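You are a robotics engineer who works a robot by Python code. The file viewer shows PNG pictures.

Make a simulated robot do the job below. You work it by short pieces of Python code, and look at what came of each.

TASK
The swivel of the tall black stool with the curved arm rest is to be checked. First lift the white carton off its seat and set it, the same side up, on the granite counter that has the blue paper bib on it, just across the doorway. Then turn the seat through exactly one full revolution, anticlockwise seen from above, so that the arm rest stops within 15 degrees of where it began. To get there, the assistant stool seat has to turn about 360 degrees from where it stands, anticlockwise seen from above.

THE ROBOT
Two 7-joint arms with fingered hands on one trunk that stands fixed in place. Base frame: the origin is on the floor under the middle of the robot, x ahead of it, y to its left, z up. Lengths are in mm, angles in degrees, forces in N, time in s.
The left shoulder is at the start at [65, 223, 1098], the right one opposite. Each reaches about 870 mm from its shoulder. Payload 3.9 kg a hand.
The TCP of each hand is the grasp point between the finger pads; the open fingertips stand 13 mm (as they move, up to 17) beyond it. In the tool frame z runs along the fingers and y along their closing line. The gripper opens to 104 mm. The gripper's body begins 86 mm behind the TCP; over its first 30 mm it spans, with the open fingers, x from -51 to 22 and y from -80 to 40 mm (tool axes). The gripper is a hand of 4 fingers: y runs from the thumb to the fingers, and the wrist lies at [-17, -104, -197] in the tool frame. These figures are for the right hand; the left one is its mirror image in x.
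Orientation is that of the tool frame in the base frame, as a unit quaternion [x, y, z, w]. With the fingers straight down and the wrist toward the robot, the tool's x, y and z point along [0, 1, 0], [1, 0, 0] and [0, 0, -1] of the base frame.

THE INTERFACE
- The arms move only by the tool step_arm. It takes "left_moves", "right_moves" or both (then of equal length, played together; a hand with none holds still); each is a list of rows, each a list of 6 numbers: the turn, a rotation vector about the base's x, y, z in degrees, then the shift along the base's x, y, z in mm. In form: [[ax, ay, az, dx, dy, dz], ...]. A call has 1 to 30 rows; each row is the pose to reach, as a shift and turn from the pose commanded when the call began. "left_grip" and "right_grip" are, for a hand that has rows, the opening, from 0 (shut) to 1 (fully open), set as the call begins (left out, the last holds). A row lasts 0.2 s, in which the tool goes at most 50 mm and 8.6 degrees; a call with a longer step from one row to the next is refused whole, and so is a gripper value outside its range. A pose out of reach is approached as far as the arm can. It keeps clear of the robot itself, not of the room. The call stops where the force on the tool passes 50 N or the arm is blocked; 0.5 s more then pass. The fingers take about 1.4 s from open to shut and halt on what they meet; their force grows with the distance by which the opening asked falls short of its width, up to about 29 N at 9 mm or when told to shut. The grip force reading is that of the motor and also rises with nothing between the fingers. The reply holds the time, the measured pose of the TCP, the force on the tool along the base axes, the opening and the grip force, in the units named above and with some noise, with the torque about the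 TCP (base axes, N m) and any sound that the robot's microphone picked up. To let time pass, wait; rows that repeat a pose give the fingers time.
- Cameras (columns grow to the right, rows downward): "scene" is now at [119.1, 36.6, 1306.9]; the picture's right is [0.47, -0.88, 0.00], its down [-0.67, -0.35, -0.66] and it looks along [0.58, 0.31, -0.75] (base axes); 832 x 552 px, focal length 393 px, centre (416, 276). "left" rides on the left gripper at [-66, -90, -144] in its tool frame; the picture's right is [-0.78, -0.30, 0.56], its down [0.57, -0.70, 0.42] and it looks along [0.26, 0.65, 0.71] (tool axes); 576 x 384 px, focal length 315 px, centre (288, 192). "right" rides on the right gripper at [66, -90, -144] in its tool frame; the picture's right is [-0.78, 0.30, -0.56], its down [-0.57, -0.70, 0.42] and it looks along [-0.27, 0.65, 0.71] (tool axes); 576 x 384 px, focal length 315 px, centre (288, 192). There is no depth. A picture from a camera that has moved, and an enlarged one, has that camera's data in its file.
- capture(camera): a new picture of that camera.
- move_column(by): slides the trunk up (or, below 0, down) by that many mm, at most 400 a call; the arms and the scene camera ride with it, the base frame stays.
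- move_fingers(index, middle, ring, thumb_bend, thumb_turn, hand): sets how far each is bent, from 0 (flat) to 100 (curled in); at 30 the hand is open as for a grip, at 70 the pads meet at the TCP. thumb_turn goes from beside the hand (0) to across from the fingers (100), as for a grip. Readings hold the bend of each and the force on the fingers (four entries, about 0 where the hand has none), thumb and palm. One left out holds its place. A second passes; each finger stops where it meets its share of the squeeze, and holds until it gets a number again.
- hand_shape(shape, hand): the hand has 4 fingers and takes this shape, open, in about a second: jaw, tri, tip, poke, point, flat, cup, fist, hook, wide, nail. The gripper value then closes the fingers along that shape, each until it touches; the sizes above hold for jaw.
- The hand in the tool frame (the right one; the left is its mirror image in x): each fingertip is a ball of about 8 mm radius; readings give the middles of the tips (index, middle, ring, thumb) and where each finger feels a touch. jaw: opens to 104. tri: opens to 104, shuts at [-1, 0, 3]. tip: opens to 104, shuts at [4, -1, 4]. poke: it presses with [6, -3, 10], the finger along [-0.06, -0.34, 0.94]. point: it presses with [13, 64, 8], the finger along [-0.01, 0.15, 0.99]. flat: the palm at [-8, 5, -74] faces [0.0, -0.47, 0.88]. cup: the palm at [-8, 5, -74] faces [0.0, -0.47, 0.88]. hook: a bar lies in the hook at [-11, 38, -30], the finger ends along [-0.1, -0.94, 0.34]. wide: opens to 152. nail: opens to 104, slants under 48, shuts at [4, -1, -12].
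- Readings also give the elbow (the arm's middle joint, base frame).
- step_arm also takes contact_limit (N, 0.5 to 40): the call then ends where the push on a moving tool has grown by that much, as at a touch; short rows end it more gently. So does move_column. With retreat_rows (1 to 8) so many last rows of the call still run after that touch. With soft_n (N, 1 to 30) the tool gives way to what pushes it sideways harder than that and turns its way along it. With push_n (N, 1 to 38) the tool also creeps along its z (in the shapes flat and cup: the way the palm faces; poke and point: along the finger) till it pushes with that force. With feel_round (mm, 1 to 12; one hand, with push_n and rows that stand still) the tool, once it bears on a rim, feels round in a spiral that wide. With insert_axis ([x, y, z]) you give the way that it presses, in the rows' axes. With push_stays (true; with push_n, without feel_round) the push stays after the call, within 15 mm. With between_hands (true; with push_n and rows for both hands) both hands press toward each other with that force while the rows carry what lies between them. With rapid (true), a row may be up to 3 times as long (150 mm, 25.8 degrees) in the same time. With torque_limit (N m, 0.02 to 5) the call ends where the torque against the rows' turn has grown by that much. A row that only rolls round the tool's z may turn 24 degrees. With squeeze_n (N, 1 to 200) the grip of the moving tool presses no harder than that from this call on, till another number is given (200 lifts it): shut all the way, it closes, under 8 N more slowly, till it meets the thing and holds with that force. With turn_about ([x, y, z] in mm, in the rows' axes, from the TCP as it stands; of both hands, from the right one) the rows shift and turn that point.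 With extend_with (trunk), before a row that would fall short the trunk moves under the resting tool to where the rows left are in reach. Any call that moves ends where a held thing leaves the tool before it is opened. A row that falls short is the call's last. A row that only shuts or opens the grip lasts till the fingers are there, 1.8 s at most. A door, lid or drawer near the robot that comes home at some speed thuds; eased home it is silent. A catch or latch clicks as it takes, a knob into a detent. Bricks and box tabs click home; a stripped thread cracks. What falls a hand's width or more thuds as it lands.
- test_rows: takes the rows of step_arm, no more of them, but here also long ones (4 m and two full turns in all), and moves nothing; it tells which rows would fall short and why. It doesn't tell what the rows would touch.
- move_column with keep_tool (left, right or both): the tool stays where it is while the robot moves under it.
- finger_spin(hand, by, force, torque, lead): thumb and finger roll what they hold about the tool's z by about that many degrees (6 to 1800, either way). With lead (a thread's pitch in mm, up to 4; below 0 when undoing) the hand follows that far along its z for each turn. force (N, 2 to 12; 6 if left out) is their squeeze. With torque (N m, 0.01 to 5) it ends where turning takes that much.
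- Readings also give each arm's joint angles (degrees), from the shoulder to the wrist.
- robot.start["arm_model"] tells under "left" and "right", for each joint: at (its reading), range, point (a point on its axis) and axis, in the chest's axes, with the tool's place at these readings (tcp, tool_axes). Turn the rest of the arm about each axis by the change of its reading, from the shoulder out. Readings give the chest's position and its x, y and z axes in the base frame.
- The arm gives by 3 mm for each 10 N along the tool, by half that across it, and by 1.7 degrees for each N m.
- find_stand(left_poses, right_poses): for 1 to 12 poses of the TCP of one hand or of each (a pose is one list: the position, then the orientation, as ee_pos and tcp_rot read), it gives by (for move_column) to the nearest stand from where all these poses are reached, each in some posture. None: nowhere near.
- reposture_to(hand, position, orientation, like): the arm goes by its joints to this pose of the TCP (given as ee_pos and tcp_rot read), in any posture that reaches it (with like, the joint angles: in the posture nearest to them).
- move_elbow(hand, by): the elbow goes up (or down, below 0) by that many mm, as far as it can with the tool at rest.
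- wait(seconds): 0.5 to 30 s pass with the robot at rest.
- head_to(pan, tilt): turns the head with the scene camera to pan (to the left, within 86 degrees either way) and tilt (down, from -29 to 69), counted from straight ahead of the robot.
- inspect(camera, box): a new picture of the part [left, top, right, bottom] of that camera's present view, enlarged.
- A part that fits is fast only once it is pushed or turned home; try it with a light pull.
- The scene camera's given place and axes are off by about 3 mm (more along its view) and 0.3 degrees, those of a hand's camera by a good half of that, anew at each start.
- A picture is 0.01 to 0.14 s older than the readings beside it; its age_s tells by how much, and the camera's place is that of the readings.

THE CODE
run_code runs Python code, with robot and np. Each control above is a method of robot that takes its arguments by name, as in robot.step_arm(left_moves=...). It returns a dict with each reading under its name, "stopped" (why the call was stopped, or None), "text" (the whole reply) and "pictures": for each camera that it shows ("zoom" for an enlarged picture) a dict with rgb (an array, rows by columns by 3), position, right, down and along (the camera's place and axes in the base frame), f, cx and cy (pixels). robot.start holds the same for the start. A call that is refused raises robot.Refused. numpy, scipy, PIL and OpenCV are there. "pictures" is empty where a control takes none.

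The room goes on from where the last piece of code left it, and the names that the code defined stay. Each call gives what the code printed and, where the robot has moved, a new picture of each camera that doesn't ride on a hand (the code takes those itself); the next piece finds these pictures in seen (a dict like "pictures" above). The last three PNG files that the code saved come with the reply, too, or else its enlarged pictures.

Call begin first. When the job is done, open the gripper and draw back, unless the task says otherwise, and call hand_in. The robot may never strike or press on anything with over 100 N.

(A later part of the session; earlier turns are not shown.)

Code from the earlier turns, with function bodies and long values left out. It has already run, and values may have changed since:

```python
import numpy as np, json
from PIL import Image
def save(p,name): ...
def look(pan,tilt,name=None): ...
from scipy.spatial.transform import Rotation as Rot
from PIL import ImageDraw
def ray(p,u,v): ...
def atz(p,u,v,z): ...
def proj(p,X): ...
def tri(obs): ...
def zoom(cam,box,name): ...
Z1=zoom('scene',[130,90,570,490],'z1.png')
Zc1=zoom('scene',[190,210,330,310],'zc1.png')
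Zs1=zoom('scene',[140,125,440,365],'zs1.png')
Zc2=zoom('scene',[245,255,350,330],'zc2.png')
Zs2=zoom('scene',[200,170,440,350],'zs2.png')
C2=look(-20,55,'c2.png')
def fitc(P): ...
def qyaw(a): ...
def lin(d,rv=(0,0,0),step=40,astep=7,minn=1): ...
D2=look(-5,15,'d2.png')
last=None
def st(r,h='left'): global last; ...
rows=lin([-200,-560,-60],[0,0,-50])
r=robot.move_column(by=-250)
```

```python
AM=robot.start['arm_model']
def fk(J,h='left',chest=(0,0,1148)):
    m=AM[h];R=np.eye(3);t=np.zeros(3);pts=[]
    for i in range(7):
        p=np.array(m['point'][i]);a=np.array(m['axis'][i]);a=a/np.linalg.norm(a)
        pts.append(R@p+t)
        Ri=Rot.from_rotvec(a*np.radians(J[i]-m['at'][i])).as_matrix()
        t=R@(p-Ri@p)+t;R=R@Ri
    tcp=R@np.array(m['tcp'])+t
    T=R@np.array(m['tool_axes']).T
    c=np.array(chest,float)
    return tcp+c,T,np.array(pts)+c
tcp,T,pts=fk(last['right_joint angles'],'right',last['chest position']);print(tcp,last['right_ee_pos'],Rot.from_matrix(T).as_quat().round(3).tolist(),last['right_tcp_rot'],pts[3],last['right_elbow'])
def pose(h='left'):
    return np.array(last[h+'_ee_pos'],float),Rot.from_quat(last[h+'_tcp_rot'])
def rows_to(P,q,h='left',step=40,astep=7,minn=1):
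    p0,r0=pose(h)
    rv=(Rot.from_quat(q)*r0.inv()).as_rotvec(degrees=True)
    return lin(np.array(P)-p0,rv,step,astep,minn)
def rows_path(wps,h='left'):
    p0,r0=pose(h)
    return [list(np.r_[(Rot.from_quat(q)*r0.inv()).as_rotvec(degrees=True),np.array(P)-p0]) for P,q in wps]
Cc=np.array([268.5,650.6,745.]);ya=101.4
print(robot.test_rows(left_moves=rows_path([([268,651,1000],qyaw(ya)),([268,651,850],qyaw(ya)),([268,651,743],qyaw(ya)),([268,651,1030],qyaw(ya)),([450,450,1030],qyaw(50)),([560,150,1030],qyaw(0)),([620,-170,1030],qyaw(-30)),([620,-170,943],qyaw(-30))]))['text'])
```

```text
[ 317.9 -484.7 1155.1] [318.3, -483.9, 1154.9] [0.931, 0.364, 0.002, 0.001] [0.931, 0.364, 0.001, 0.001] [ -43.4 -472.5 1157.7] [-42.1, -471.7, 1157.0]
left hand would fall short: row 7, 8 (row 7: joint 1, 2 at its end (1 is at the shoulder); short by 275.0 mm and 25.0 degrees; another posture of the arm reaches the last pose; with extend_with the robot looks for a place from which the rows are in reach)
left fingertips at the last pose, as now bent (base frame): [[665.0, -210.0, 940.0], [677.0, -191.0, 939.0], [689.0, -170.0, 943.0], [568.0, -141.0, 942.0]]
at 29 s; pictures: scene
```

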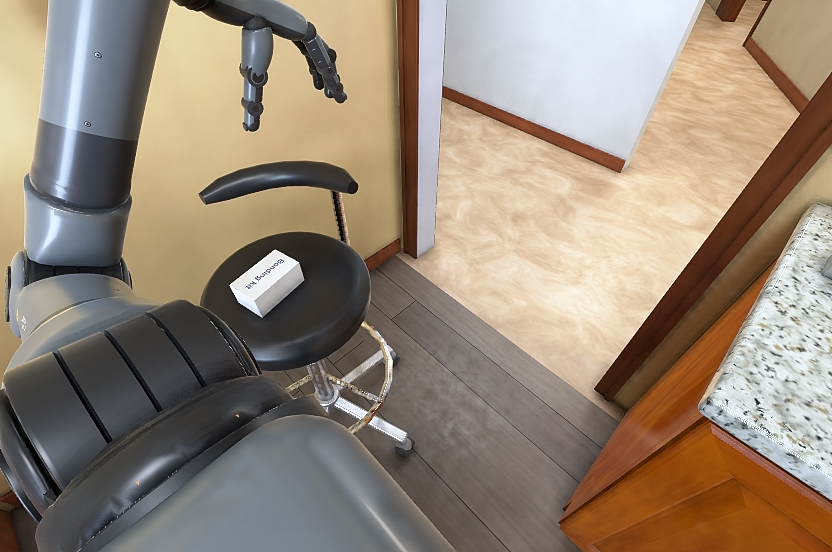

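```python
LO=np.array(AM['left']['range'])[:,0];HI=np.array(AM['left']['range'])[:,1]
_ax={h:np.array(AM[h]['axis'])/np.linalg.norm(AM[h]['axis'],axis=1)[:,None] for h in AM}
def rod(a,th):
    K=np.array([[0,-a[2],a[1]],[a[2],0,-a[0]],[-a[1],a[0],0]]);return np.eye(3)+np.sin(th)*K+(1-np.cos(th))*K@K
def fkj(J,h='left',cz=1148):
    m=AM[h];R=np.eye(3);t=np.zeros(3);pts=[];axs=[]
    for i in range(7):
        p=np.array(m['point'][i]);a=_ax[h][i]
        pts.append(R@p+t);axs.append(R@a)
        Ri=rod(a,np.radians(J[i]-m['at'][i]))
        t=R@(p-Ri@p)+t;R=R@Ri
    tcp=R@np.array(m['tcp'])+t;T=R@np.array(m['tool_axes']).T
    pts=np.array(pts);axs=np.array(axs)
    Jm=np.vstack([np.cross(axs,tcp-pts).T,axs.T*300])*np.pi/180
    c=np.array([0,0,cz]);return tcp+c,T,pts+c,Jm
def ik(P,q,J0,h='left',cz=1148,it=60,center=0.0):
    J=np.array(J0,float);Rt=Rot.from_quat(q).as_matrix()
    for k in range(it):
        tcp,T,pts,Jm=fkj(J,h,cz)
        e=np.r_[np.array(P)-tcp,Rot.from_matrix(Rt@T.T).as_rotvec()*300]
        if np.linalg.norm(e)<0.3 and (center==0 or k>8): break
        Jp=Jm.T@np.linalg.inv(Jm@Jm.T+0.05*np.eye(6))
        d=Jp@e
        if center:
            x=(J-(LO+HI)/2)/((HI-LO)/2)
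            d+=(np.eye(7)-np.linalg.pinv(Jm)@Jm)@(-center*x**5)
        d*=min(1,20/np.abs(d).max())
        J=np.clip(J+d,LO,HI)
    return J,np.linalg.norm(e),pts
rng=np.random.default_rng(0)
def sols(P,q,h='left',cz=1148,n=40):
    out=[]
    for i in range(n):
        J,e,pts=ik(P,q,rng.uniform(LO,HI),h,cz,center=10)
        if e<1.5 and all(np.abs(J-o[0]).max()>25 for o in out): out.append((J,pts[3],np.minimum(J-LO,HI-J).min()))
    return out
for P,y in [([268,651,743],101.4),([620,-170,943],-30),([620,-170,943],0),([620,-170,943],-70)]:
    print(P,y)
    for o in sols(P,qyaw(y)): print('  ',o[0],o[1],round(o[2]))
```

```text
[268, 651, 743] 101.4
   [ -36.8   56.1   27.7   98.4 -153.    80.6  -91.6] [ -50.9  461.5 1028.4] 11
   [ 77.9  15.2 133.5  94.3 -73.5 -28.4  -1.5] [ 368.9  253.  1089.9] 14
   [  -3.7    5.3   62.4  108.9  163.    82.6 -142.9] [ 63.7 275.9 862.3] 1
   [  74.4  112.1 -139.1  112.3   39.1  -50.7  148.5] [  78.3  501.2 1228.8] 8
   [  84.7  109.8 -138.2   95.  -121.2   48.6  -55.8] [  94.5  500.9 1229.9] 9
   [ 80.1  15.5 145.2 111.4 144.9  27.9 136.4] [ 371.2  247.6 1096.5] 2
   [ 167.5  112.4  140.5   89.3 -122.    49.5  -57.5] [  86.9  498.8 1224.8] 2
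   [  -5.6  110.1  -46.6   95.4 -116.7   49.5  -56.4] [  87.5  502.4 1225.4] 37
   [ -4.6   6.9  43.3 101.2 -23.  -82.5  57.3] [ 66.7 278.3 862.8] 30
   [152.5 109.9 141.8 107.   39.5 -49.3 149.6] [  85.3  498.1 1232.9] 5
   [-29.   37.8  18.5 105.5   6.6 -86.   91.1] [-44.8 401.2 946.8] 29
   [ 39.6  -5.9  91.   97.5 -51.7 -59.9  23.8] [259.4 202.5 922.3] 17
   [ 33.2 111.9 -97.6 113.8  41.6 -50.2 149.3] [  80.8  501.5 1230.7] 23
[620, -170, 943] -30
   [  79.9   16.3  -58.6   61.3 -123.1   64.6 -150.1] [ 377.1  199.6 1121.9] 22
   [ 120.1   16.7 -119.8   83.1   88.7  -28.2   70.5] [ 344.9  147.7 1295.7] 27
   [ 114.1   17.4 -116.7   60.7  -64.8   33.8 -147.6] [ 358.1  158.5 1269.2] 24
   [ 54.3 -13.1 -28.6  71.4   8.8 -82.9  21.4] [298.8 104.8 994.7] 10
   [ 71.7  13.  -60.7  79.   42.9 -71.6  46.5] [ 366.   196.1 1075.1] 36
[620, -170, 943] 0
   [  55.1  -22.7   -5.3   69.2  157.2   89.4 -152. ] [ 284.3   71.3 1003.9] 0
   [ 58.5 -15.9 -34.   63.9  -3.5 -90.5  53.5] [ 299.    85.6 1010.2] 7
   [  87.    10.6  -64.1   57.4 -131.9   77.9 -115.8] [ 374.8  160.4 1147.4] 32
   [ 70.9   2.3 -57.9  71.1  26.9 -88.5  71.8] [ 352.3  146.4 1060.9] 25
   [ 121.7    6.6 -124.6   55.2  -67.    47.2 -110.7] [ 334.   100.4 1282.1] 22
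   [ 122.5    8.9 -119.4   78.3   90.5  -47.3   98.3] [ 333.2  108.  1291.6] 28
   [ 104.6   12.5  -93.4   55.  -102.1   63.6 -109. ] [ 366.7  143.6 1223.9] 35
[620, -170, 943] -70
   [  73.5    9.7  -43.1   46.1 -106.1   66.   148.4] [ 368.1  180.7 1088.1] 24
   [ 60.6 -13.7 -14.7  63.2  31.3 -84.4 -24.8] [ 314.7   99.7 1021.8] 9
   [ 84.9  20.2 -71.5  70.9  88.7 -52.7  -4.5] [ 380.3  209.9 1146.8] 43
   [ 101.8   19.5 -110.    51.9  -30.4   39.2  137.6] [ 376.   185.6 1213.9] 34
   [  65.1   -2.7  -13.9   48.5 -136.3   77.2  142.5] [ 345.2  144.9 1045.2] 20
   [ 125.5    1.6 -139.4   52.6 -159.5  -37.   -52.5] [ 322.1   79.6 1284.8] 4
   [ 121.8    9.3 -146.4   64.9   36.3   32.2  103.6] [ 341.9  122.3 1284.5] 1
at 29 s; pictures: none, as the robot has not moved
```

```python
def interp(wps,n=8):
    out=[]
    for (a,ya_),(b,yb) in zip(wps[:-1],wps[1:]):
        for i in range(1,n+1):
            f=i/n;out.append((np.array(a)*(1-f)+np.array(b)*f,ya_*(1-f)+yb*f))
    return out
wp=[([268,651,1040],101.4),([268,651,743],101.4),([268,651,1030],101.4),([450,450,1030],50),([560,150,1030],0),([620,-170,1030],-30),([620,-170,943],-30)]
for J0 in ([30,80,-50,115,35,-65,140],[20,80,-40,100,-120,70,-60]):
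    J,e,pts=ik(wp[0][0],qyaw(101.4),J0,center=10);print('start',J,e,pts[3])
    for i,(P,y) in enumerate(interp(wp)):
        J,e,pts=ik(P,qyaw(y),J,center=5)
        if i%8==7: print(P,y,J,round(e,1),pts[3])
```

```text
start [ 59.9 147.  -80.1 128.4  76.8 -75.4 105.6] 0.20396053394630603 [ -50.6  424.5 1311.3]
[268. 651. 743.] 101.4 [ 33.8 111.9 -98.2 113.8  41.5 -50.2 149.3] 0.0 [  80.8  501.5 1230.7]
[ 268.  651. 1030.] 101.4 [ 56.  147.  -79.3 128.8  76.9 -72.5 107.2] 0.0 [ -45.1  422.  1319.2]
[ 450.  450. 1030.] 50.0 [ 66.1 125.1 -70.3 139.2  68.6 -70.6  91.5] 0.0 [  35.5  480.1 1276.6]
[ 560.  150. 1030.] 0.0 [ 72.7  76.7 -63.2 129.1  61.9 -76.   73.2] 0.0 [ 255.3  454.9 1195.7]
[ 620. -170. 1030.] -30.0 [ 93.6  23.2 -74.   81.7  66.4 -65.7  53.4] 0.0 [ 379.8  210.1 1194.7]
[ 620. -170.  943.] -30.0 [ 85.9  20.9 -78.8  81.5  57.6 -60.   57. ] 0.0 [ 380.4  211.5 1148.8]
start [ 47.  146.9 -70.7 106.5 -90.   68.9 -94.4] 0.01015022523264389 [ -27.8  415.5 1338.7]
[268. 651. 743.] 101.4 [  27.5  110.3  -80.1   96.4 -118.4   49.2  -56.1] 0.0 [  90.   502.4 1227. ]
[ 268.  651. 1030.] 101.4 [ 43.9 146.8 -70.3 106.9 -89.4  66.5 -93.2] 0.0 [ -21.8  414.3 1343.4]
[ 450.  450. 1030.] 50.0 [  57.9  123.6  -56.6  118.   -99.4   69.1 -108.8] 0.0 [  46.8  478.5 1284.1]
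[ 560.  150. 1030.] 0.0 [  75.9   75.5  -58.4  109.1 -108.6   74.5 -126.5] 0.0 [ 261.8  448.7 1205.9]
[ 620. -170. 1030.] -30.0 [ 100.2   22.8  -77.8   59.2  -96.3   59.6 -148.7] 0.0 [ 374.9  197.9 1226.2]
[ 620. -170.  943.] -30.0 [  97.5   20.6  -88.    59.9  -96.1   49.4 -144.2] 0.0 [ 378.   192.6 1204.1]
at 29 s; pictures: none, as the robot has not moved
```

```python
J,e,pts=ik([300,620,1060],qyaw(90),[20,95,-20,128,50,-85,100]);print(J,e,pts[3],pts[5])
r=robot.reposture_to(hand='left',position=[300,620,1060],orientation=qyaw(90),like=J.tolist());st(r)
print(robot.test_rows(left_moves=rows_path([(P,qyaw(y)) for P,y in wp]))['text'])
```

```text
[ 57.2 147.  -72.7 131.7  79.6 -72.   99. ] 11.221445938990163 [ -45.3  421.2 1320.1] [ 288.5  513.3 1252.3]
t 33.0 stop None | pos [ 300.4  620.1 1060.1] rot [0.002, 1.0, 0.0, 0.0] F [-0.3  0.2 -0.3] T [-0.02, 0.0, 0.0] gap 103.7 gf 0.1
   J [ 65.5 146.8 -77.7 131.6  76.7 -76.3  97.7] elb [ -56.7  428.  1300.4] chest [   0.5   -0.4 1145.8] ff [0.0, 0.0, 0.1, 0.0, 0.0, 0.0]
every row is in reach
left fingertips at the last pose, as now bent (base frame): [[665.0, -210.0, 940.0], [677.0, -190.0, 939.0], [689.0, -170.0, 943.0], [568.0, -140.0, 942.0]]
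at 33 s; pictures: scene
```

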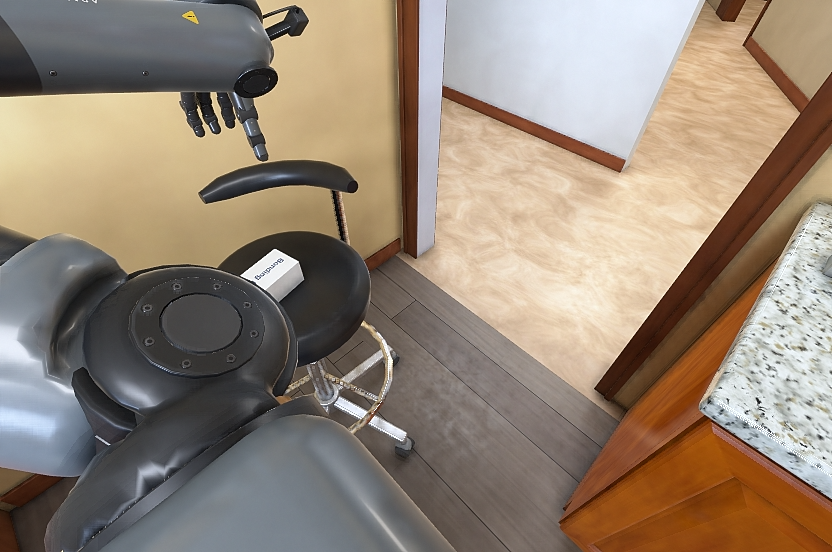

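```python
def go(P,q,h='left',step=35,astep=6,**kw):
    rows=rows_to(P,q,h,step,astep)
    r=robot.step_arm(**{h+'_moves':rows},**kw);st(r,h);return r
def cap(c,name=None):
    p=robot.capture(camera=c)['pictures'][c]
    if name: save(p,name)
    return p
go([273,651.5,950],qyaw(101.4))
H1=cap('left','h1.png')
go([273,651.5,830],qyaw(101.4))
H2=cap('left')
box=np.array([[319.9,696.3,773],[334.3,628.6,773],[217.4,604.7,773],[202.4,672.8,773]])
def ov(p,polys,name,sc=1):
    im=Image.fromarray(p['rgb']).resize((int(p['rgb'].shape[1]*sc),int(p['rgb'].shape[0]*sc)),Image.LANCZOS);d=ImageDraw.Draw(im)
    for X in polys:
        X=np.array(X,float);ok=((X-np.array(p['position']))@np.array(p['along']))>10
        uv=proj(p,X)*sc
        for a,k in zip(uv,ok):
            if k: d.ellipse([a[0]-2,a[1]-2,a[0]+2,a[1]+2],outline=(255,0,0))
    im.save(name)
ov(H2,[box],'h2.png',1.5)
```

```text
t 34.3 stop None | pos [274.3 649.3 949.7] rot [-0.1, 0.995, 0.0, 0.002] F [ 0.1 -1.1 -0.6] T [-0.01, -0.01, -0.05] gap 103.7 gf 0.0
   J [ 59.1 139.7 -93.4 129.2  64.4 -67.7 117.7] elb [ -24.5  445.9 1295.3] chest [  -1.6   -0.3 1148.8] ff [0.1, 0.0, 0.0, 0.0, 0.1, 0.0]
    ["left joints allow a turn about the tool's z of: [20.0, -80.0]"]
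t 35.6 stop None | pos [271.5 652.2 829.5] rot [-0.1, 0.995, -0.001, 0.001] F [1.4 0.1 0.4] T [-0.03, 0.02, 0.0] gap 103.7 gf 0.0
   J [  51.   125.4 -104.7  122.5   49.6  -56.1  135.5] elb [  33.8  483.7 1272.6] chest [  -1.7   -0.5 1148.8] ff [0.0, 0.0, 0.1, 0.0, 0.0, 0.0]
    ["left joints allow a turn about the tool's z of: [360.0, -70.0]"]
at 36 s; pictures: scene, h1.png, h2.png
```

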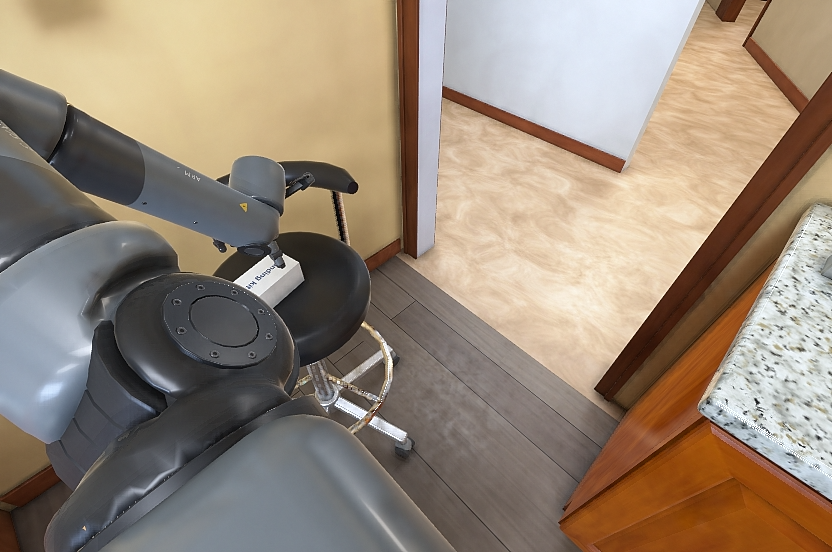

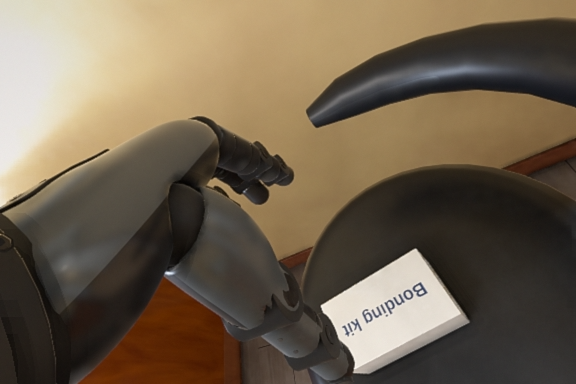

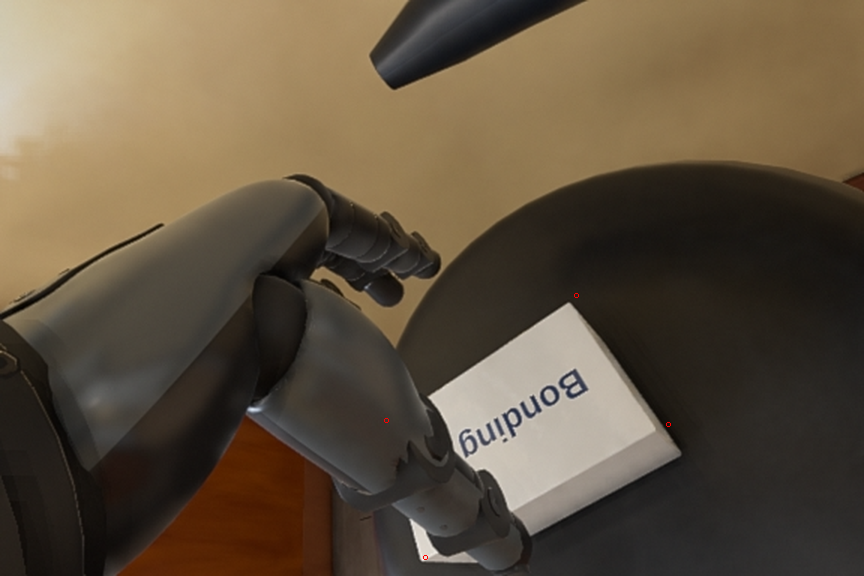

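```python
print(tri([(H1,415,248),(H2,570/1.5,303/1.5),(Zc1,459,116),(Zc2,436,70)]))
print(tri([(H1,462,314),(H2,656/1.5,429/1.5),(Zc1,596,188),(Zc2,585,159)]))
print(tri([(H1,469,322),(H2,681/1.5,455/1.5),(Zc1,629,294),(Zc2,615,245)]))
print(tri([(H1,415,248),(H2,570/1.5,303/1.5)]),tri([(H1,469,322),(H2,681/1.5,455/1.5)]))
print('armL',tri([(H1,311,118),(H2,381/1.5,72/1.5),(Zs1,189,123),(Zs2,163,158)]))
```

```text
(array([317.1, 691.6, 779.9]), [[3.3, 1.7], [-0.5, -2.0], [-4.3, -1.6], [-3.3, 3.0]])
(array([331.5, 626.6, 777.2]), [[3.0, 1.1], [3.3, 0.5], [-6.6, -0.9], [-5.1, 1.9]])
(array([330.8, 626.6, 723.1]), [[4.0, 1.4], [2.4, 0.1], [-7.0, -0.6], [-6.4, 2.4]])
(array([312.3, 703. , 757.4]), [[0.4, -0.3], [-0.5, 0.4]]) (array([326. , 633.5, 689.8]), [[0.3, -0.2], [-0.5, 0.3]])
armL (array([267.3, 872.1, 838.1]), [[0.6, -1.1], [-2.1, -6.0], [0.6, 2.9], [0.7, 4.9]])
at 36 s; pictures: none, as the robot has not moved
```

```python
go([270,649,800],qyaw(101.4))
r=go([270,649,747],qyaw(101.4),step=12,contact_limit=4)
H3=cap('left','h3.png')
```

```text
t 36.4 stop None | pos [269.3 650.4 799.9] rot [-0.1, 0.995, 0.003, -0.002] F [-0.3  0.3  0.5] T [0.0, -0.01, 0.01] gap 103.7 gf 0.1
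   J [  49.1  121.  -106.6  120.2   46.1  -54.8  140.4] elb [  49.9  488.5 1258.8] chest [  -1.8   -0.5 1148.8] ff [0.0, 0.0, 0.1, 0.0, 0.0, 0.0]
    ["left joints allow a turn about the tool's z of: [70.0, -70.0]"]
t 39.0 stop None | pos [270.6 648.6 748.2] rot [-0.101, 0.995, -0.001, 0.0] F [0.8 0.3 0.3] T [0.0, -0.03, 0.0] gap 103.7 gf 0.0
   J [  45.6  112.7 -109.2  114.5   41.5  -51.   148.3] elb [  80.1  500.1 1236.1] chest [  -1.3   -0.  1148.8] ff [0.0, 0.1, 0.0, 0.0, 0.1, 0.0]
    ["left joints allow a turn about the tool's z of: [40.0, -110.0]"]
at 39 s; pictures: scene, h3.png
```

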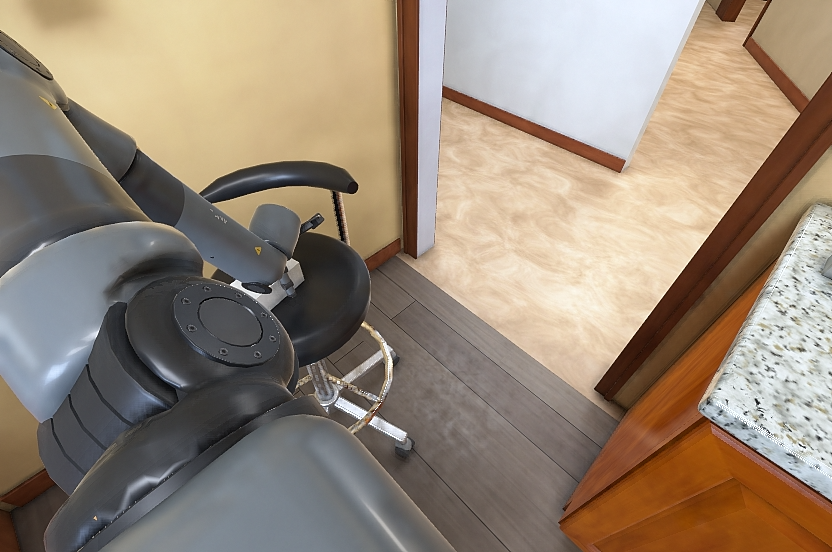

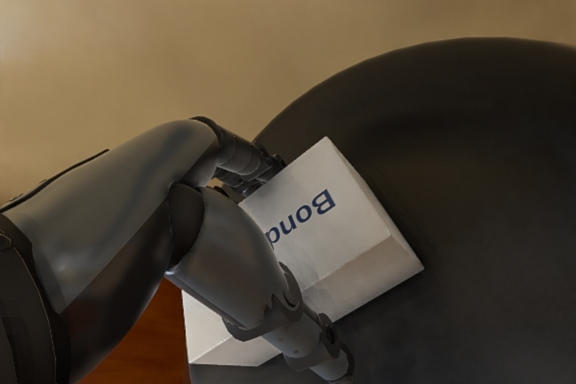

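```python
print(tri([(H1,415,248),(H2,570/1.5,303/1.5),(H3,327,136)]),tri([(H1,469,322),(H2,681/1.5,455/1.5),(H3,424,268)]),tri([(H1,462,314),(H2,656/1.5,429/1.5),(H3,391,235)]))
r=robot.step_arm(left_moves=[[0]*6],left_grip=0,squeeze_n=10);st(r)
r=robot.wait(seconds=0.6);st(r);print(r['left_fingertips'])
r=robot.step_arm(left_moves=lin([0,0,30],step=8));st(r)
r=robot.wait(seconds=0.6);st(r)
H4=cap('left','h4.png')
```

```text
(array([314.1, 699.3, 765.9]), [[1.2, -0.1], [-0.7, -1.1], [-1.1, 1.8]]) (array([328. , 630.9, 707. ]), [[1.1, -0.2], [-0.4, -0.9], [-1.6, 1.6]]) (array([329. , 630. , 766.5]), [[0.2, -0.3], [0.5, -0.0], [-1.1, 0.7]])
t 40.9 stop None | pos [270.8 648.5 747.8] rot [-0.101, 0.995, -0.001, 0.0] F [-0.5  0.1 -1.5] T [-0.01, 0.02, 0.02] gap 65.9 gf 9.6
   J [  45.6  112.6 -109.2  114.4   41.5  -51.   148.3] elb [  80.1  500.1 1236.1] chest [  -1.3   -0.1 1148.8] ff [3.7, 1.1, 1.2, 0.0, 6.4, 0.0]
    ["left joints allow a turn about the tool's z of: [40.0, -110.0]"]
t 41.5 stop None | pos [270.8 648.7 747.7] rot [-0.101, 0.995, -0.001, 0.0] F [ 0.5  0.9 -0.5] T [0.01, 0.01, 0.0] gap 64.8 gf 10.1
   J [  45.5  112.5 -109.2  114.4   41.5  -51.1  148.4] elb [  76.8  499.3 1233.4] chest [  -1.3   -0.  1148.8] ff [5.6, 3.0, 1.0, 0.0, 9.6, 0.1]
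[[-9.6, 38.0, 3.7], [11.2, 38.6, 4.3], [32.8, 38.9, 0.6], [0.3, -42.5, 2.7]]
t 42.8 stop None | pos [270.9 648.5 777.5] rot [-0.101, 0.995, -0.002, 0.0] F [ 0.6  0.5 -1.4] T [-0.03, -0.02, 0.0] gap 64.8 gf 9.6
   J [  46.7  117.5 -106.9  118.1   44.2  -52.8  144. ] elb [  63.2  497.3 1251.3] chest [  -1.2    0.1 1148.8] ff [5.5, 3.1, 1.1, 0.0, 9.6, 0.1]
    ["left joints allow a turn about the tool's z of: [50.0, -80.0]"]
t 43.4 stop None | pos [270.9 648.9 777.5] rot [-0.101, 0.995, -0.001, 0.0] F [ 1.1  0.1 -0.7] T [-0.01, -0.05, 0.0] gap 64.8 gf 10.6
   J [  46.7  117.5 -106.9  118.    44.2  -52.8  144. ] elb [  63.2  497.3 1251.3] chest [  -1.2    0.2 1148.8] ff [5.6, 2.5, 0.9, 0.0, 9.1, 0.0]
at 43 s; pictures: scene, h4.png
```

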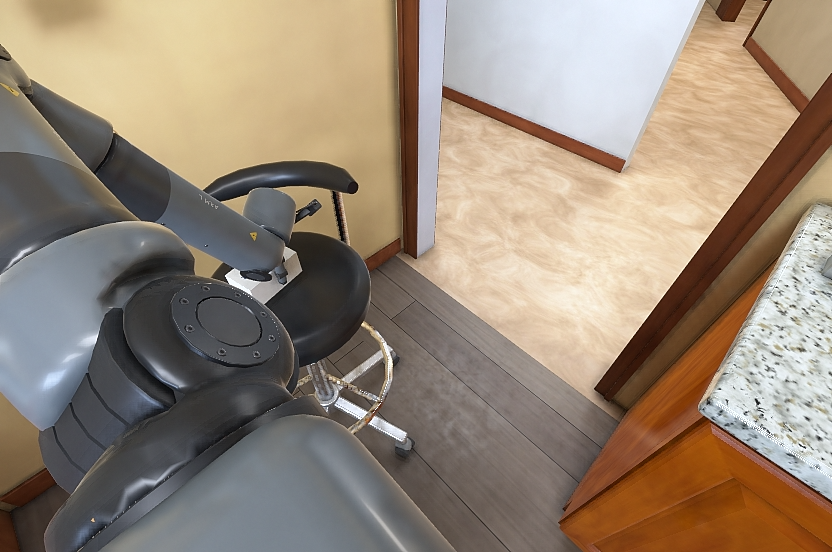

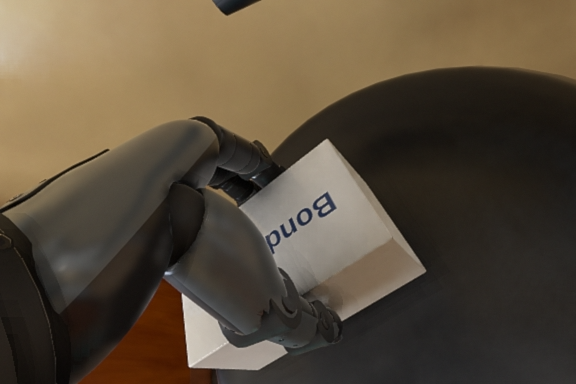

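```python
go([285,630,1020],qyaw(97),step=25)
go([450,450,1030],qyaw(50),step=25,astep=5)
go([560,150,1030],qyaw(0),step=25,astep=5)
F1=look(5,48)
H5=cap('left','h5.png')
```

```text
t 45.8 stop None | pos [ 285.   631.  1019.7] rot [-0.061, 0.998, -0.003, -0.003] F [ 0.4 -0.1 -1.4] T [-0.01, -0.02, 0.0] gap 64.8 gf 10.2
   J [ 62.2 145.4 -82.6 131.7  73.5 -74.6 106.7] elb [ -49.4  433.5 1300.5] chest [  -1.1    0.9 1146. ] ff [5.6, 2.6, 0.9, 0.0, 9.0, 0.0]
    ["left joints allow a turn about the tool's z of: [0.0, -80.0]"]
t 48.3 stop None | pos [ 451.6  448.4 1028.2] rot [0.345, 0.939, 0.0, 0.0] F [ 0.1  0.5 -1.3] T [0.0, -0.01, -0.01] gap 64.8 gf 10.3
   J [ 66.8 125.1 -71.  139.6  68.  -70.5  91.7] elb [  36.9  479.4 1275.9] chest [  -0.2    1.9 1148. ] ff [5.3, 2.7, 1.2, 0.0, 9.2, 0.1]
    ["left joints allow a turn about the tool's z of: [240.0, -60.0]"]
t 51.5 stop None | pos [ 557.5  150.5 1032.4] rot [0.705, 0.709, 0.0, 0.004] F [-0.5  0.  -0.7] T [-0.01, 0.01, -0.02] gap 64.7 gf 10.0
   J [ 77.3  78.8 -67.9 130.2  63.  -73.8  74.9] elb [ 251.2  454.7 1211.6] chest [  -0.5    1.2 1146.5] ff [5.3, 2.7, 1.0, 0.0, 8.8, 0.0]
    ["left joints allow a turn about the tool's z of: [220.0, -110.0]"]
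None {'position': [128.9, 6.8, 1357.3], 'right': [0.087, -0.996, -0.0], 'down': [-0.74, -0.065, -0.67], 'along': [0.667, 0.059, -0.743], 'f': 392.7, 'cx': 416.0, 'cy': 276.0, 'age_s': 0.018}
at 53 s; pictures: scene, h5.png
```

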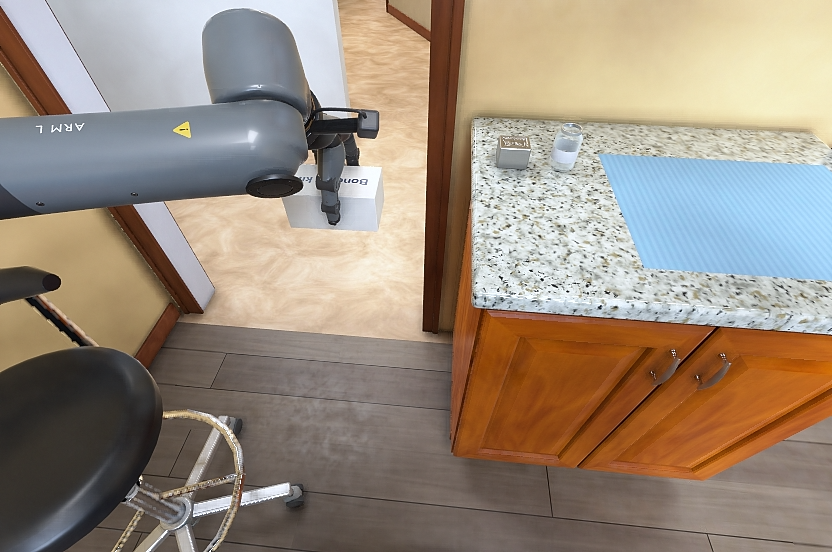

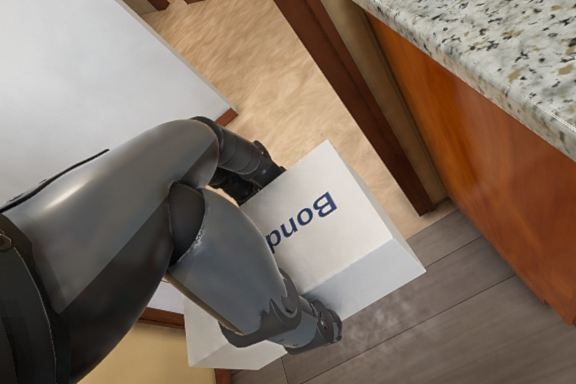

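```python
print(atz(F1,473,298,918),atz(F1,644,268,918),atz(F1,512,168,918))
go([625,-175,1020],qyaw(-15),step=25,astep=5)
go([625,-175,980],qyaw(-15),step=15)
r=go([625,-175,935],qyaw(-15),step=2.5,contact_limit=3)
r=robot.wait(seconds=0.6);st(r)
H6=cap('left','h6.png')
```

```text
[488.4 -43.7 918. ] [ 570.6 -305.6  918. ] [ 830.5 -124.6  918. ]
t 56.3 stop None | pos [ 625.4 -174.5 1020.6] rot [0.793, 0.609, -0.001, -0.003] F [ 0.1 -0.1 -1.9] T [-0.05, 0.0, -0.02] gap 64.8 gf 9.7
   J [ 94.9  18.3 -75.6  77.8  61.5 -73.1  68.7] elb [ 376.8  185.1 1189.6] chest [   1.2    0.6 1144.6] ff [4.9, 2.8, 1.4, 0.0, 9.1, 0.0]
    ["left joints allow a turn about the tool's z of: [80.0, -50.0]"]
t 57.4 stop None | pos [ 625.5 -175.2  978.5] rot [0.796, 0.606, 0.001, 0.002] F [-0.4 -0.2 -1.4] T [-0.01, 0.01, 0.0] gap 64.8 gf 10.3
   J [ 92.5  18.4 -79.2  79.   58.6 -69.1  71.3] elb [ 380.   188.8 1170.1] chest [   0.3   -0.4 1140.4] ff [4.9, 2.7, 1.4, 0.1, 9.0, 0.0]
    ["left joints allow a turn about the tool's z of: [80.0, -50.0]"]
t 61.1 stop stopped in row 16 (left hand): the force on the tool changed by as much as was asked; the commanded pose now lies on the row's line, as far along as the tool got | pos [ 625.1 -174.4  945.3] rot [0.793, 0.609, 0.001, 0.002] F [ 0.6  1.2 -1.8] T [-0.03, 0.0, 0.01] gap 64.9 gf 10.3
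   J [ 89.7  17.2 -81.1  78.5  55.4 -67.5  73.2] elb [ 381.5  189.8 1153.8] chest [   0.1   -0.3 1140.3] ff [5.5, 2.8, 1.2, 0.0, 9.5, 0.1]
    ["left joints allow a turn about the tool's z of: [80.0, -50.0]", "stopped in row 16 (left hand): the force on the tool changed by as much as was asked; the commanded pose now lies on the row's line, as far along as the tool got"]
t 61.7 stop None | pos [ 625.1 -174.5  945.3] rot [0.793, 0.609, 0.001, 0.002] F [-0.2  0.5 -1.6] T [-0.01, -0.01, 0.01] gap 64.9 gf 10.0
   J [ 89.6  17.1 -81.1  78.5  55.4 -67.5  73.3] elb [ 381.5  189.8 1153.8] chest [   0.2   -0.3 1140.3] ff [5.2, 3.0, 1.2, 0.0, 9.5, 0.0]
at 62 s; pictures: scene, h6.png
```

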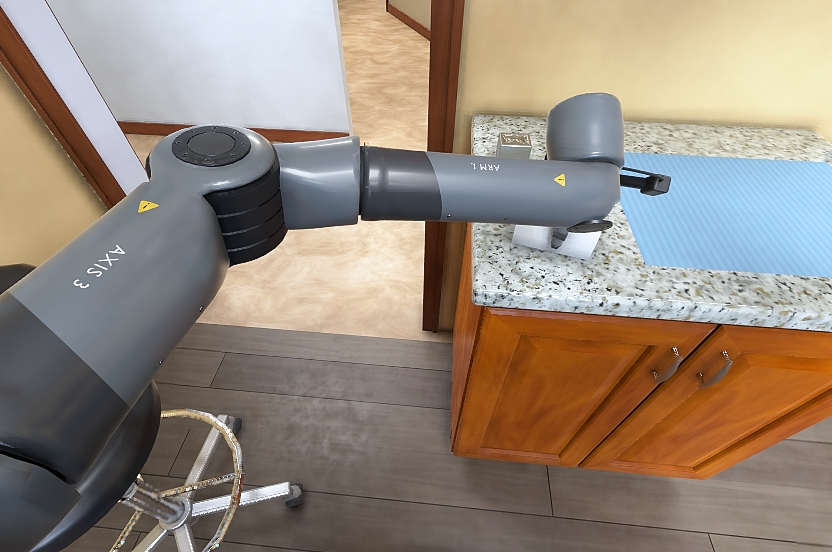

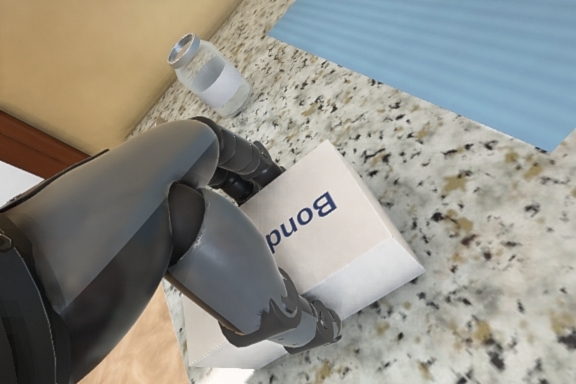

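```python
for i in range(6):
    robot.step_arm(left_moves=[[0,0,0,0,0,-1]])
    r=robot.wait(seconds=0.6);print(r['left_ee_pos'],r['left_force'],r['left_torque'])
    if r['left_force'][2]>0.8: break
last=r
```

```text
[624.8, -174.7, 945.9] [0.1, 0.9, 0.0] [0.0, -0.01, -0.01]
[625.3, -174.9, 945.7] [-1.9, 0.6, 1.4] [0.0, 0.01, 0.04]
at 64 s; pictures: scene
```

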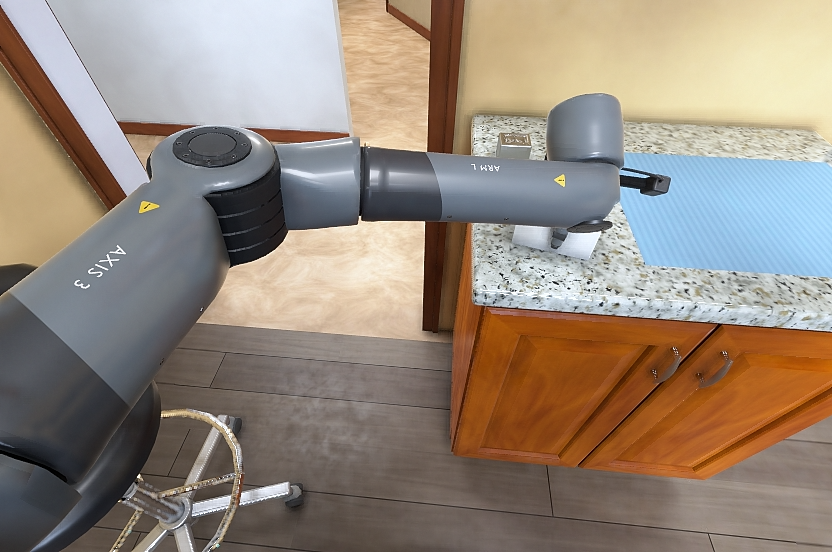

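```python
r=robot.step_arm(left_moves=[[0]*6],left_grip=1);st(r)
r=robot.step_arm(left_moves=lin([0,0,90],step=15));st(r)
go([560,150,1080],qyaw(0),step=30,astep=5)
F2=cap('scene')
Zf=zoom('scene',[450,110,690,320],'zf.png')
```

```text
t 66.1 stop None | pos [ 624.4 -175.5  943.7] rot [0.793, 0.609, 0.001, 0.003] F [ 0.5 -0.3  1.1] T [0.02, 0.0, 0.0] gap 102.6 gf 0.0
   J [ 89.4  17.  -81.2  78.3  55.2 -67.4  73.3] elb [ 381.   188.1 1150.4] chest [   0.7   -0.8 1140.4] ff [0.0, 0.1, 0.0, 0.1, 0.0, 0.1]
    ["left joints allow a turn about the tool's z of: [80.0, -50.0]"]
t 67.7 stop None | pos [ 625.1 -174.2 1033.8] rot [0.793, 0.609, -0.002, 0.0] F [0.  0.5 0.4] T [-0.03, 0.01, 0.0] gap 102.6 gf 0.1
   J [ 96.   18.9 -74.4  77.7  62.6 -73.9  67.9] elb [ 378.8  184.4 1194.3] chest [  -0.6    0.3 1141.9] ff [0.0, 0.0, 0.0, 0.0, 0.0, 0.1]
    ["left joints allow a turn about the tool's z of: [80.0, -50.0]"]
t 70.6 stop None | pos [ 560.2  149.5 1080.3] rot [0.707, 0.707, 0.0, 0.001] F [-0.3  1.   0. ] T [-0.01, 0.01, 0.01] gap 102.6 gf 0.1
   J [ 79.7  77.5 -60.9 127.1  70.3 -79.6  70.5] elb [ 252.9  447.3 1216.7] chest [   0.2    0.6 1142.6] ff [0.1, 0.0, 0.0, 0.0, 0.1, 0.1]
    ["left joints allow a turn about the tool's z of: [210.0, -140.0]"]
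zf.png (552, 832, 3) {'position': [128.5, 7.2, 1353.7], 'right': [0.088, -0.996, 0.0], 'down': [-0.74, -0.065, -0.67], 'along': [0.667, 0.058, -0.742], 'f': 1032.3, 'cx': 11.2, 'cy': 436.3, 'age_s': 0.047}
at 71 s; pictures: scene, zf.png
```

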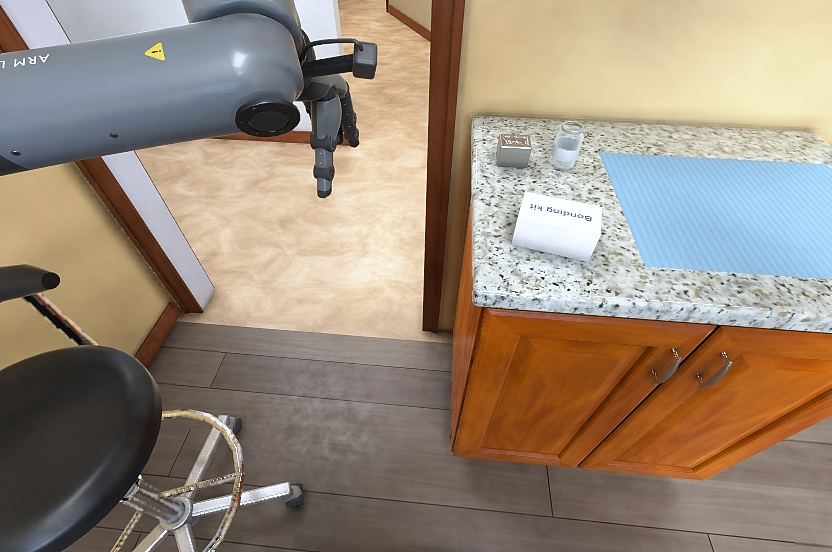

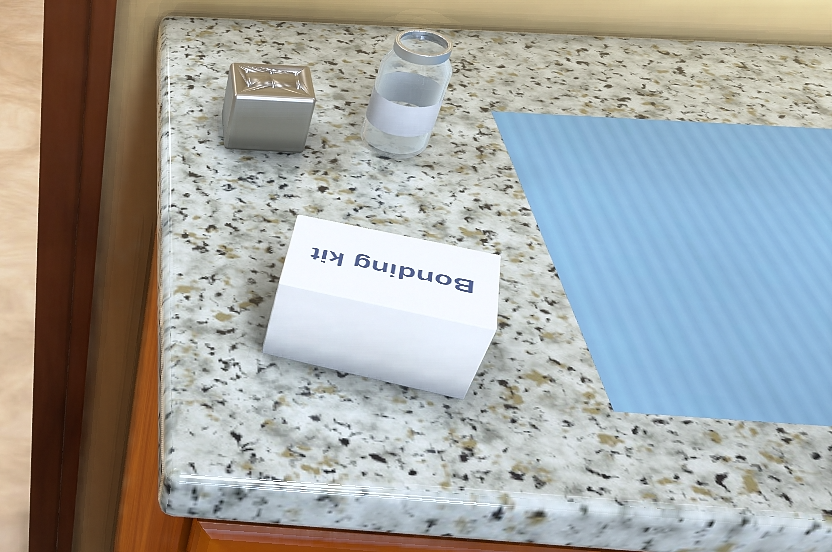

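```python
G1=look(45,48)
Zg1=zoom('scene',[150,150,480,480],'zg1.png')
print(robot.test_rows(left_moves=rows_to([560,400,980],qyaw(110)))['text'])
```

```text
None {'position': [105.9, 55.7, 1353.7], 'right': [0.707, -0.708, -0.0], 'down': [-0.525, -0.525, -0.67], 'along': [0.474, 0.474, -0.742], 'f': 392.7, 'cx': 416.0, 'cy': 276.0, 'age_s': 0.046}
zg1.png (552, 832, 3) {'position': [105.9, 55.7, 1353.7], 'right': [0.707, -0.708, -0.0], 'down': [-0.525, -0.525, -0.67], 'along': [0.474, 0.474, -0.742], 'f': 656.9, 'cx': 584.9, 'cy': 210.8, 'age_s': 0.046}
every row is in reach
left fingertips at the last pose, as now bent (base frame): [[552.0, 455.0, 976.0], [528.0, 452.0, 976.0], [506.0, 444.0, 979.0], [580.0, 343.0, 979.0]]
at 72 s; pictures: scene, zg1.png
```

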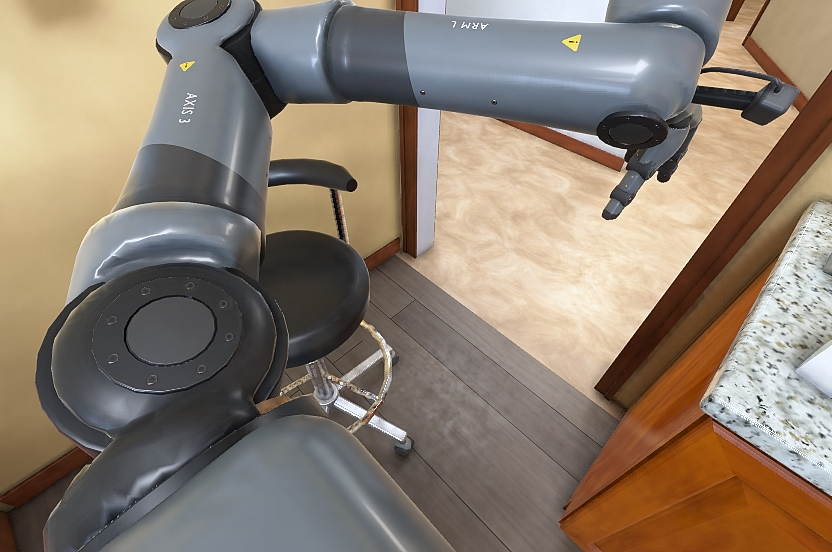

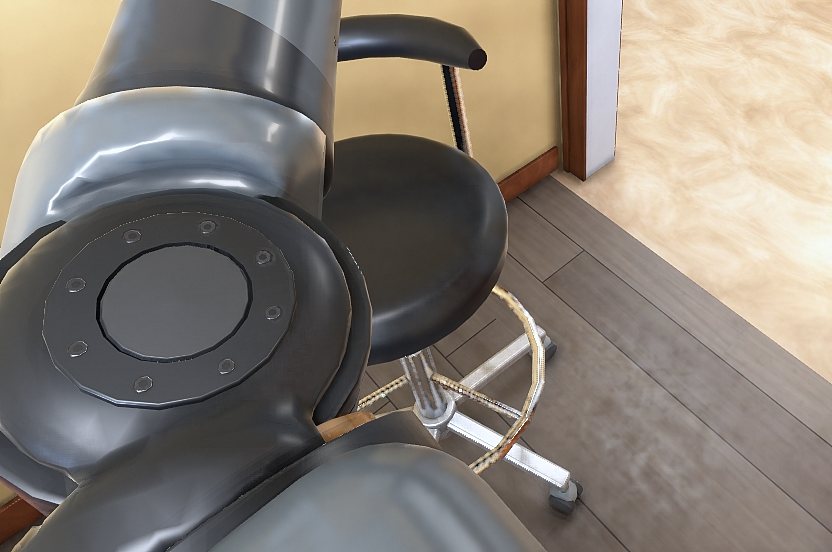

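```python
go([540,330,1030],qyaw(110),step=30,astep=7)
K1=cap('left');ov(K1,[],'k1.png',1.5)
go([300,430,1030],qyaw(70),step=30,astep=7)
K2=cap('left');ov(K2,[],'k2.png',1.5)
print(K1['position'],K2['position'])
```

```text
t 75.6 stop None | pos [ 539.2  330.1 1030.3] rot [-0.177, 0.984, 0.0, -0.002] F [ 0.2 -1.3  0. ] T [0.01, 0.01, -0.02] gap 102.6 gf 0.1
   J [ 107.3   73.7 -102.   106.1   97.3 -111.5  156.5] elb [ 269.3  415.  1276.9] chest [   0.4   -0.6 1140. ] ff [0.1, 0.1, 0.0, 0.0, 0.1, 0.0]
    ["left joints allow a turn about the tool's z of: [310.0, -20.0]"]
t 77.7 stop None | pos [ 402.   386.  1029.8] rot [0.024, 1.0, 0.002, -0.001] F [ 1.1 -0.2 -0.8] T [-0.02, -0.01, -0.02] gap 102.6 gf 0.1
   J [ 113.1  111.3 -107.8  145.    79.  -108.6  135.8] elb [ 101.3  497.8 1250. ] chest [   0.3   -0.8 1139.7] ff [0.0, 0.0, 0.0, 0.0, 0.0, 0.0]
    ['left hand out of reach, approached as far as the arm can: row 6 (row 6: joint 4 at its end (1 is at the shoulder); short by 24.0 mm and 4.0 degrees)', "left joints allow a turn about the tool's z of: [0.0, -40.0]"]
[ 632.9  269.6 1174.8] [ 463.8  292.6 1174.1]
at 78 s; pictures: scene, k1.png, k2.png
```

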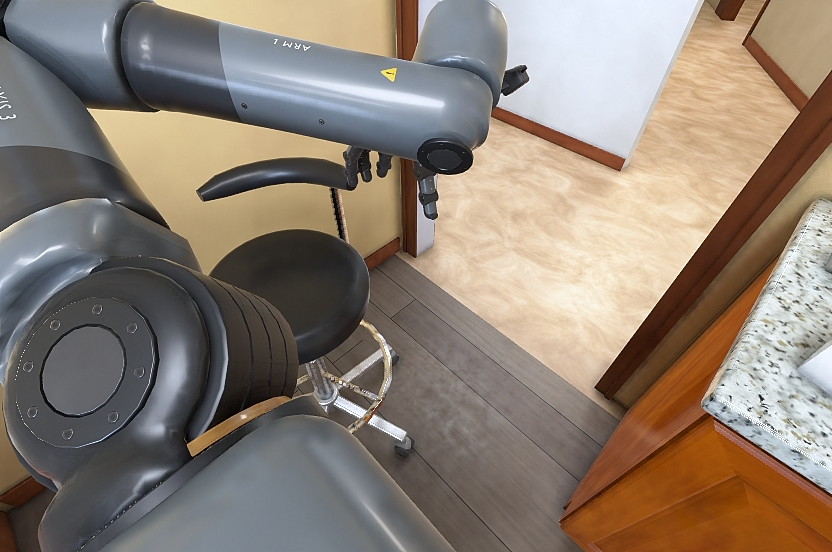

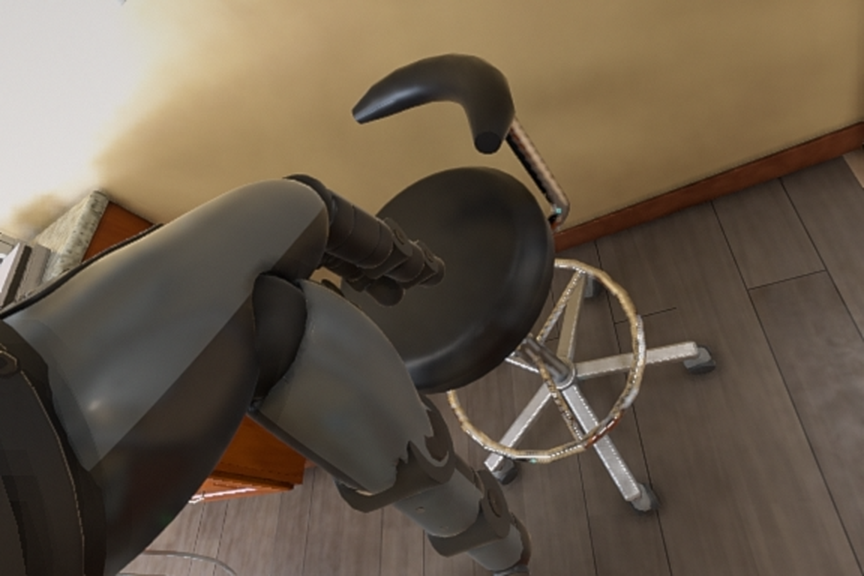

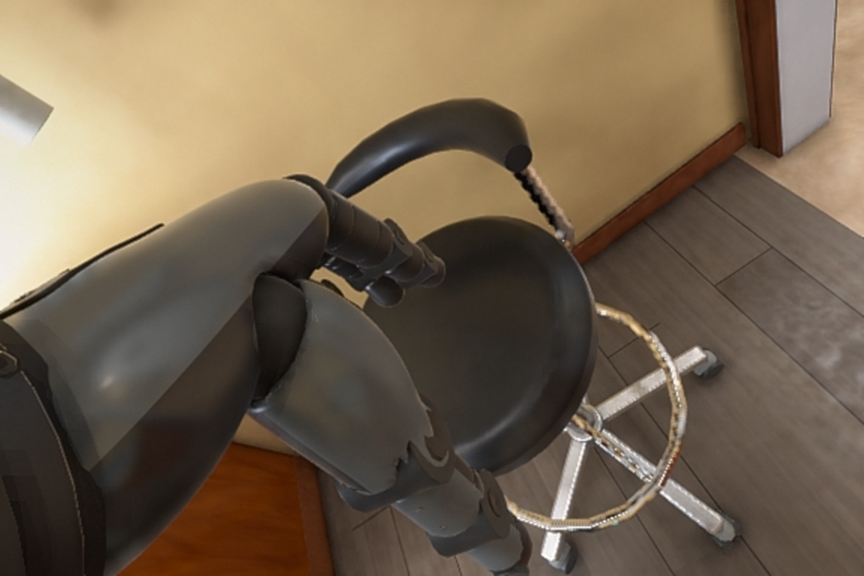

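```python
k=1/1.5
print('armR',tri([(K1,487*k,142*k),(K2,518*k,158*k),(Zs1,552,94),(Zs2,547,136),(Zg1,478,59)]))
print('armL',tri([(K1,357*k,116*k),(H1,311,118),(Zs1,189,123),(Zs2,163,158)]))
print('hub',tri([(K1,563*k,372*k),(Z1,376,410),(Zg1,434,408)]))
print('leg1 end',tri([(K1,697*k,349*k),(K2,703*k,352*k),(Zs1,648,497)]))
print('leg2 end',tri([(K1,634*k,497*k),(K2,720*k,530*k),(Z1,491,470),(Zg1,566,480)]))
print('leg3 end',tri([(K1,490*k,467*k),(K2,549*k,557*k)]))
# post: intersect planes
def plane(p,a,b):
    o,d1=ray(p,*a);o,d2=ray(p,*b);n=np.cross(d1,d2);n/=np.linalg.norm(n);return n,n@o
pl=[plane(K1,(513*k,133*k),(560*k,205*k)),plane(K2,(527*k,175*k),(565*k,233*k)),plane(Zs1,(513,110),(533,228)),plane(Zs2,(504,140),(523,245)),plane(Zg1,(451,70),(463,148))]
for z in (680,720,760,800,840):
    A=np.array([n[:2] for n,c in pl]);b=np.array([c-n[2]*z for n,c in pl]);x=np.linalg.lstsq(A,b,rcond=None)[0];print(z,x,A@x-b)
print('post bend',tri([(K1,562*k,210*k),(K2,567*k,237*k)]))
oK1=[(380,210),(410,184),(450,169),(490,167),(525,185),(548,220),(555,260),(545,305),(520,345),(485,375),(445,391)]
oK2=[(420,238),(460,219),(505,216),(545,230),(580,265),(596,310),(597,355),(585,395),(560,435),(525,462),(495,474)]
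for z in (670,680,690,700):
    print(z,fitc([atz(K1,a[0]*k,a[1]*k,z) for a in oK1]),fitc([atz(K2,a[0]*k,a[1]*k,z) for a in oK2]))
```

```text
armR (array([496.7, 634.3, 873.9]), [[-0.9, -0.6], [0.7, -1.7], [-0.4, 0.4], [1.0, 2.1], [-0.3, 0.8]])
armL (array([268. , 873.2, 837.7]), [[-1.2, -1.6], [1.0, -1.8], [1.0, 2.5], [0.9, 4.1]])
hub (array([301.9, 671.4, 138.9]), [[-0.8, -1.4], [2.5, 0.7], [-0.7, 0.8]])
leg1 end (array([583. , 663.5, 109.9]), [[-0.2, 0.3], [1.2, 0.2], [-2.1, -0.5]])
leg2 end (array([396.6, 393.4, 116.9]), [[-0.7, -0.1], [-0.7, -1.3], [0.7, 0.8], [0.9, 0.2]])
leg3 end (array([ 81.2, 485.8, 106.4]), [[0.0, -0.4], [0.1, 0.5]])
680 [498.7 709.8] [ 1.  -1.8  0.8  0.3 -0.2]
720 [499.3 709.4] [ 0.9 -1.6  0.6  0.1  0. ]
760 [499.8 709. ] [ 0.8 -1.3  0.4 -0.   0.3]
800 [500.4 708.6] [ 0.6 -1.1  0.2 -0.1  0.5]
840 [500.9 708.2] [ 0.5 -0.9 -0.  -0.3  0.8]
post bend (array([495.9, 716. , 630.4]), [[0.1, 0.4], [-0.2, -0.3]])
670 (array([284.2, 663. , 203.5]), np.float64(9.667646606859506)) (array([291.4, 668.4, 196.8]), np.float64(7.108787980571776))
680 (array([291.1, 655.2, 199.5]), np.float64(9.476132203386726)) (array([294.8, 660.9, 192.9]), np.float64(6.967768554334953))
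690 (array([298. , 647.4, 195.5]), np.float64(9.284617822449405)) (array([298.2, 653.5, 189. ]), np.float64(6.82674918390822))
700 (array([304.9, 639.6, 191.4]), np.float64(9.093103403394366)) (array([301.6, 646. , 185.1]), np.float64(6.6857297979530586))
at 78 s; pictures: none, as the robot has not moved
```

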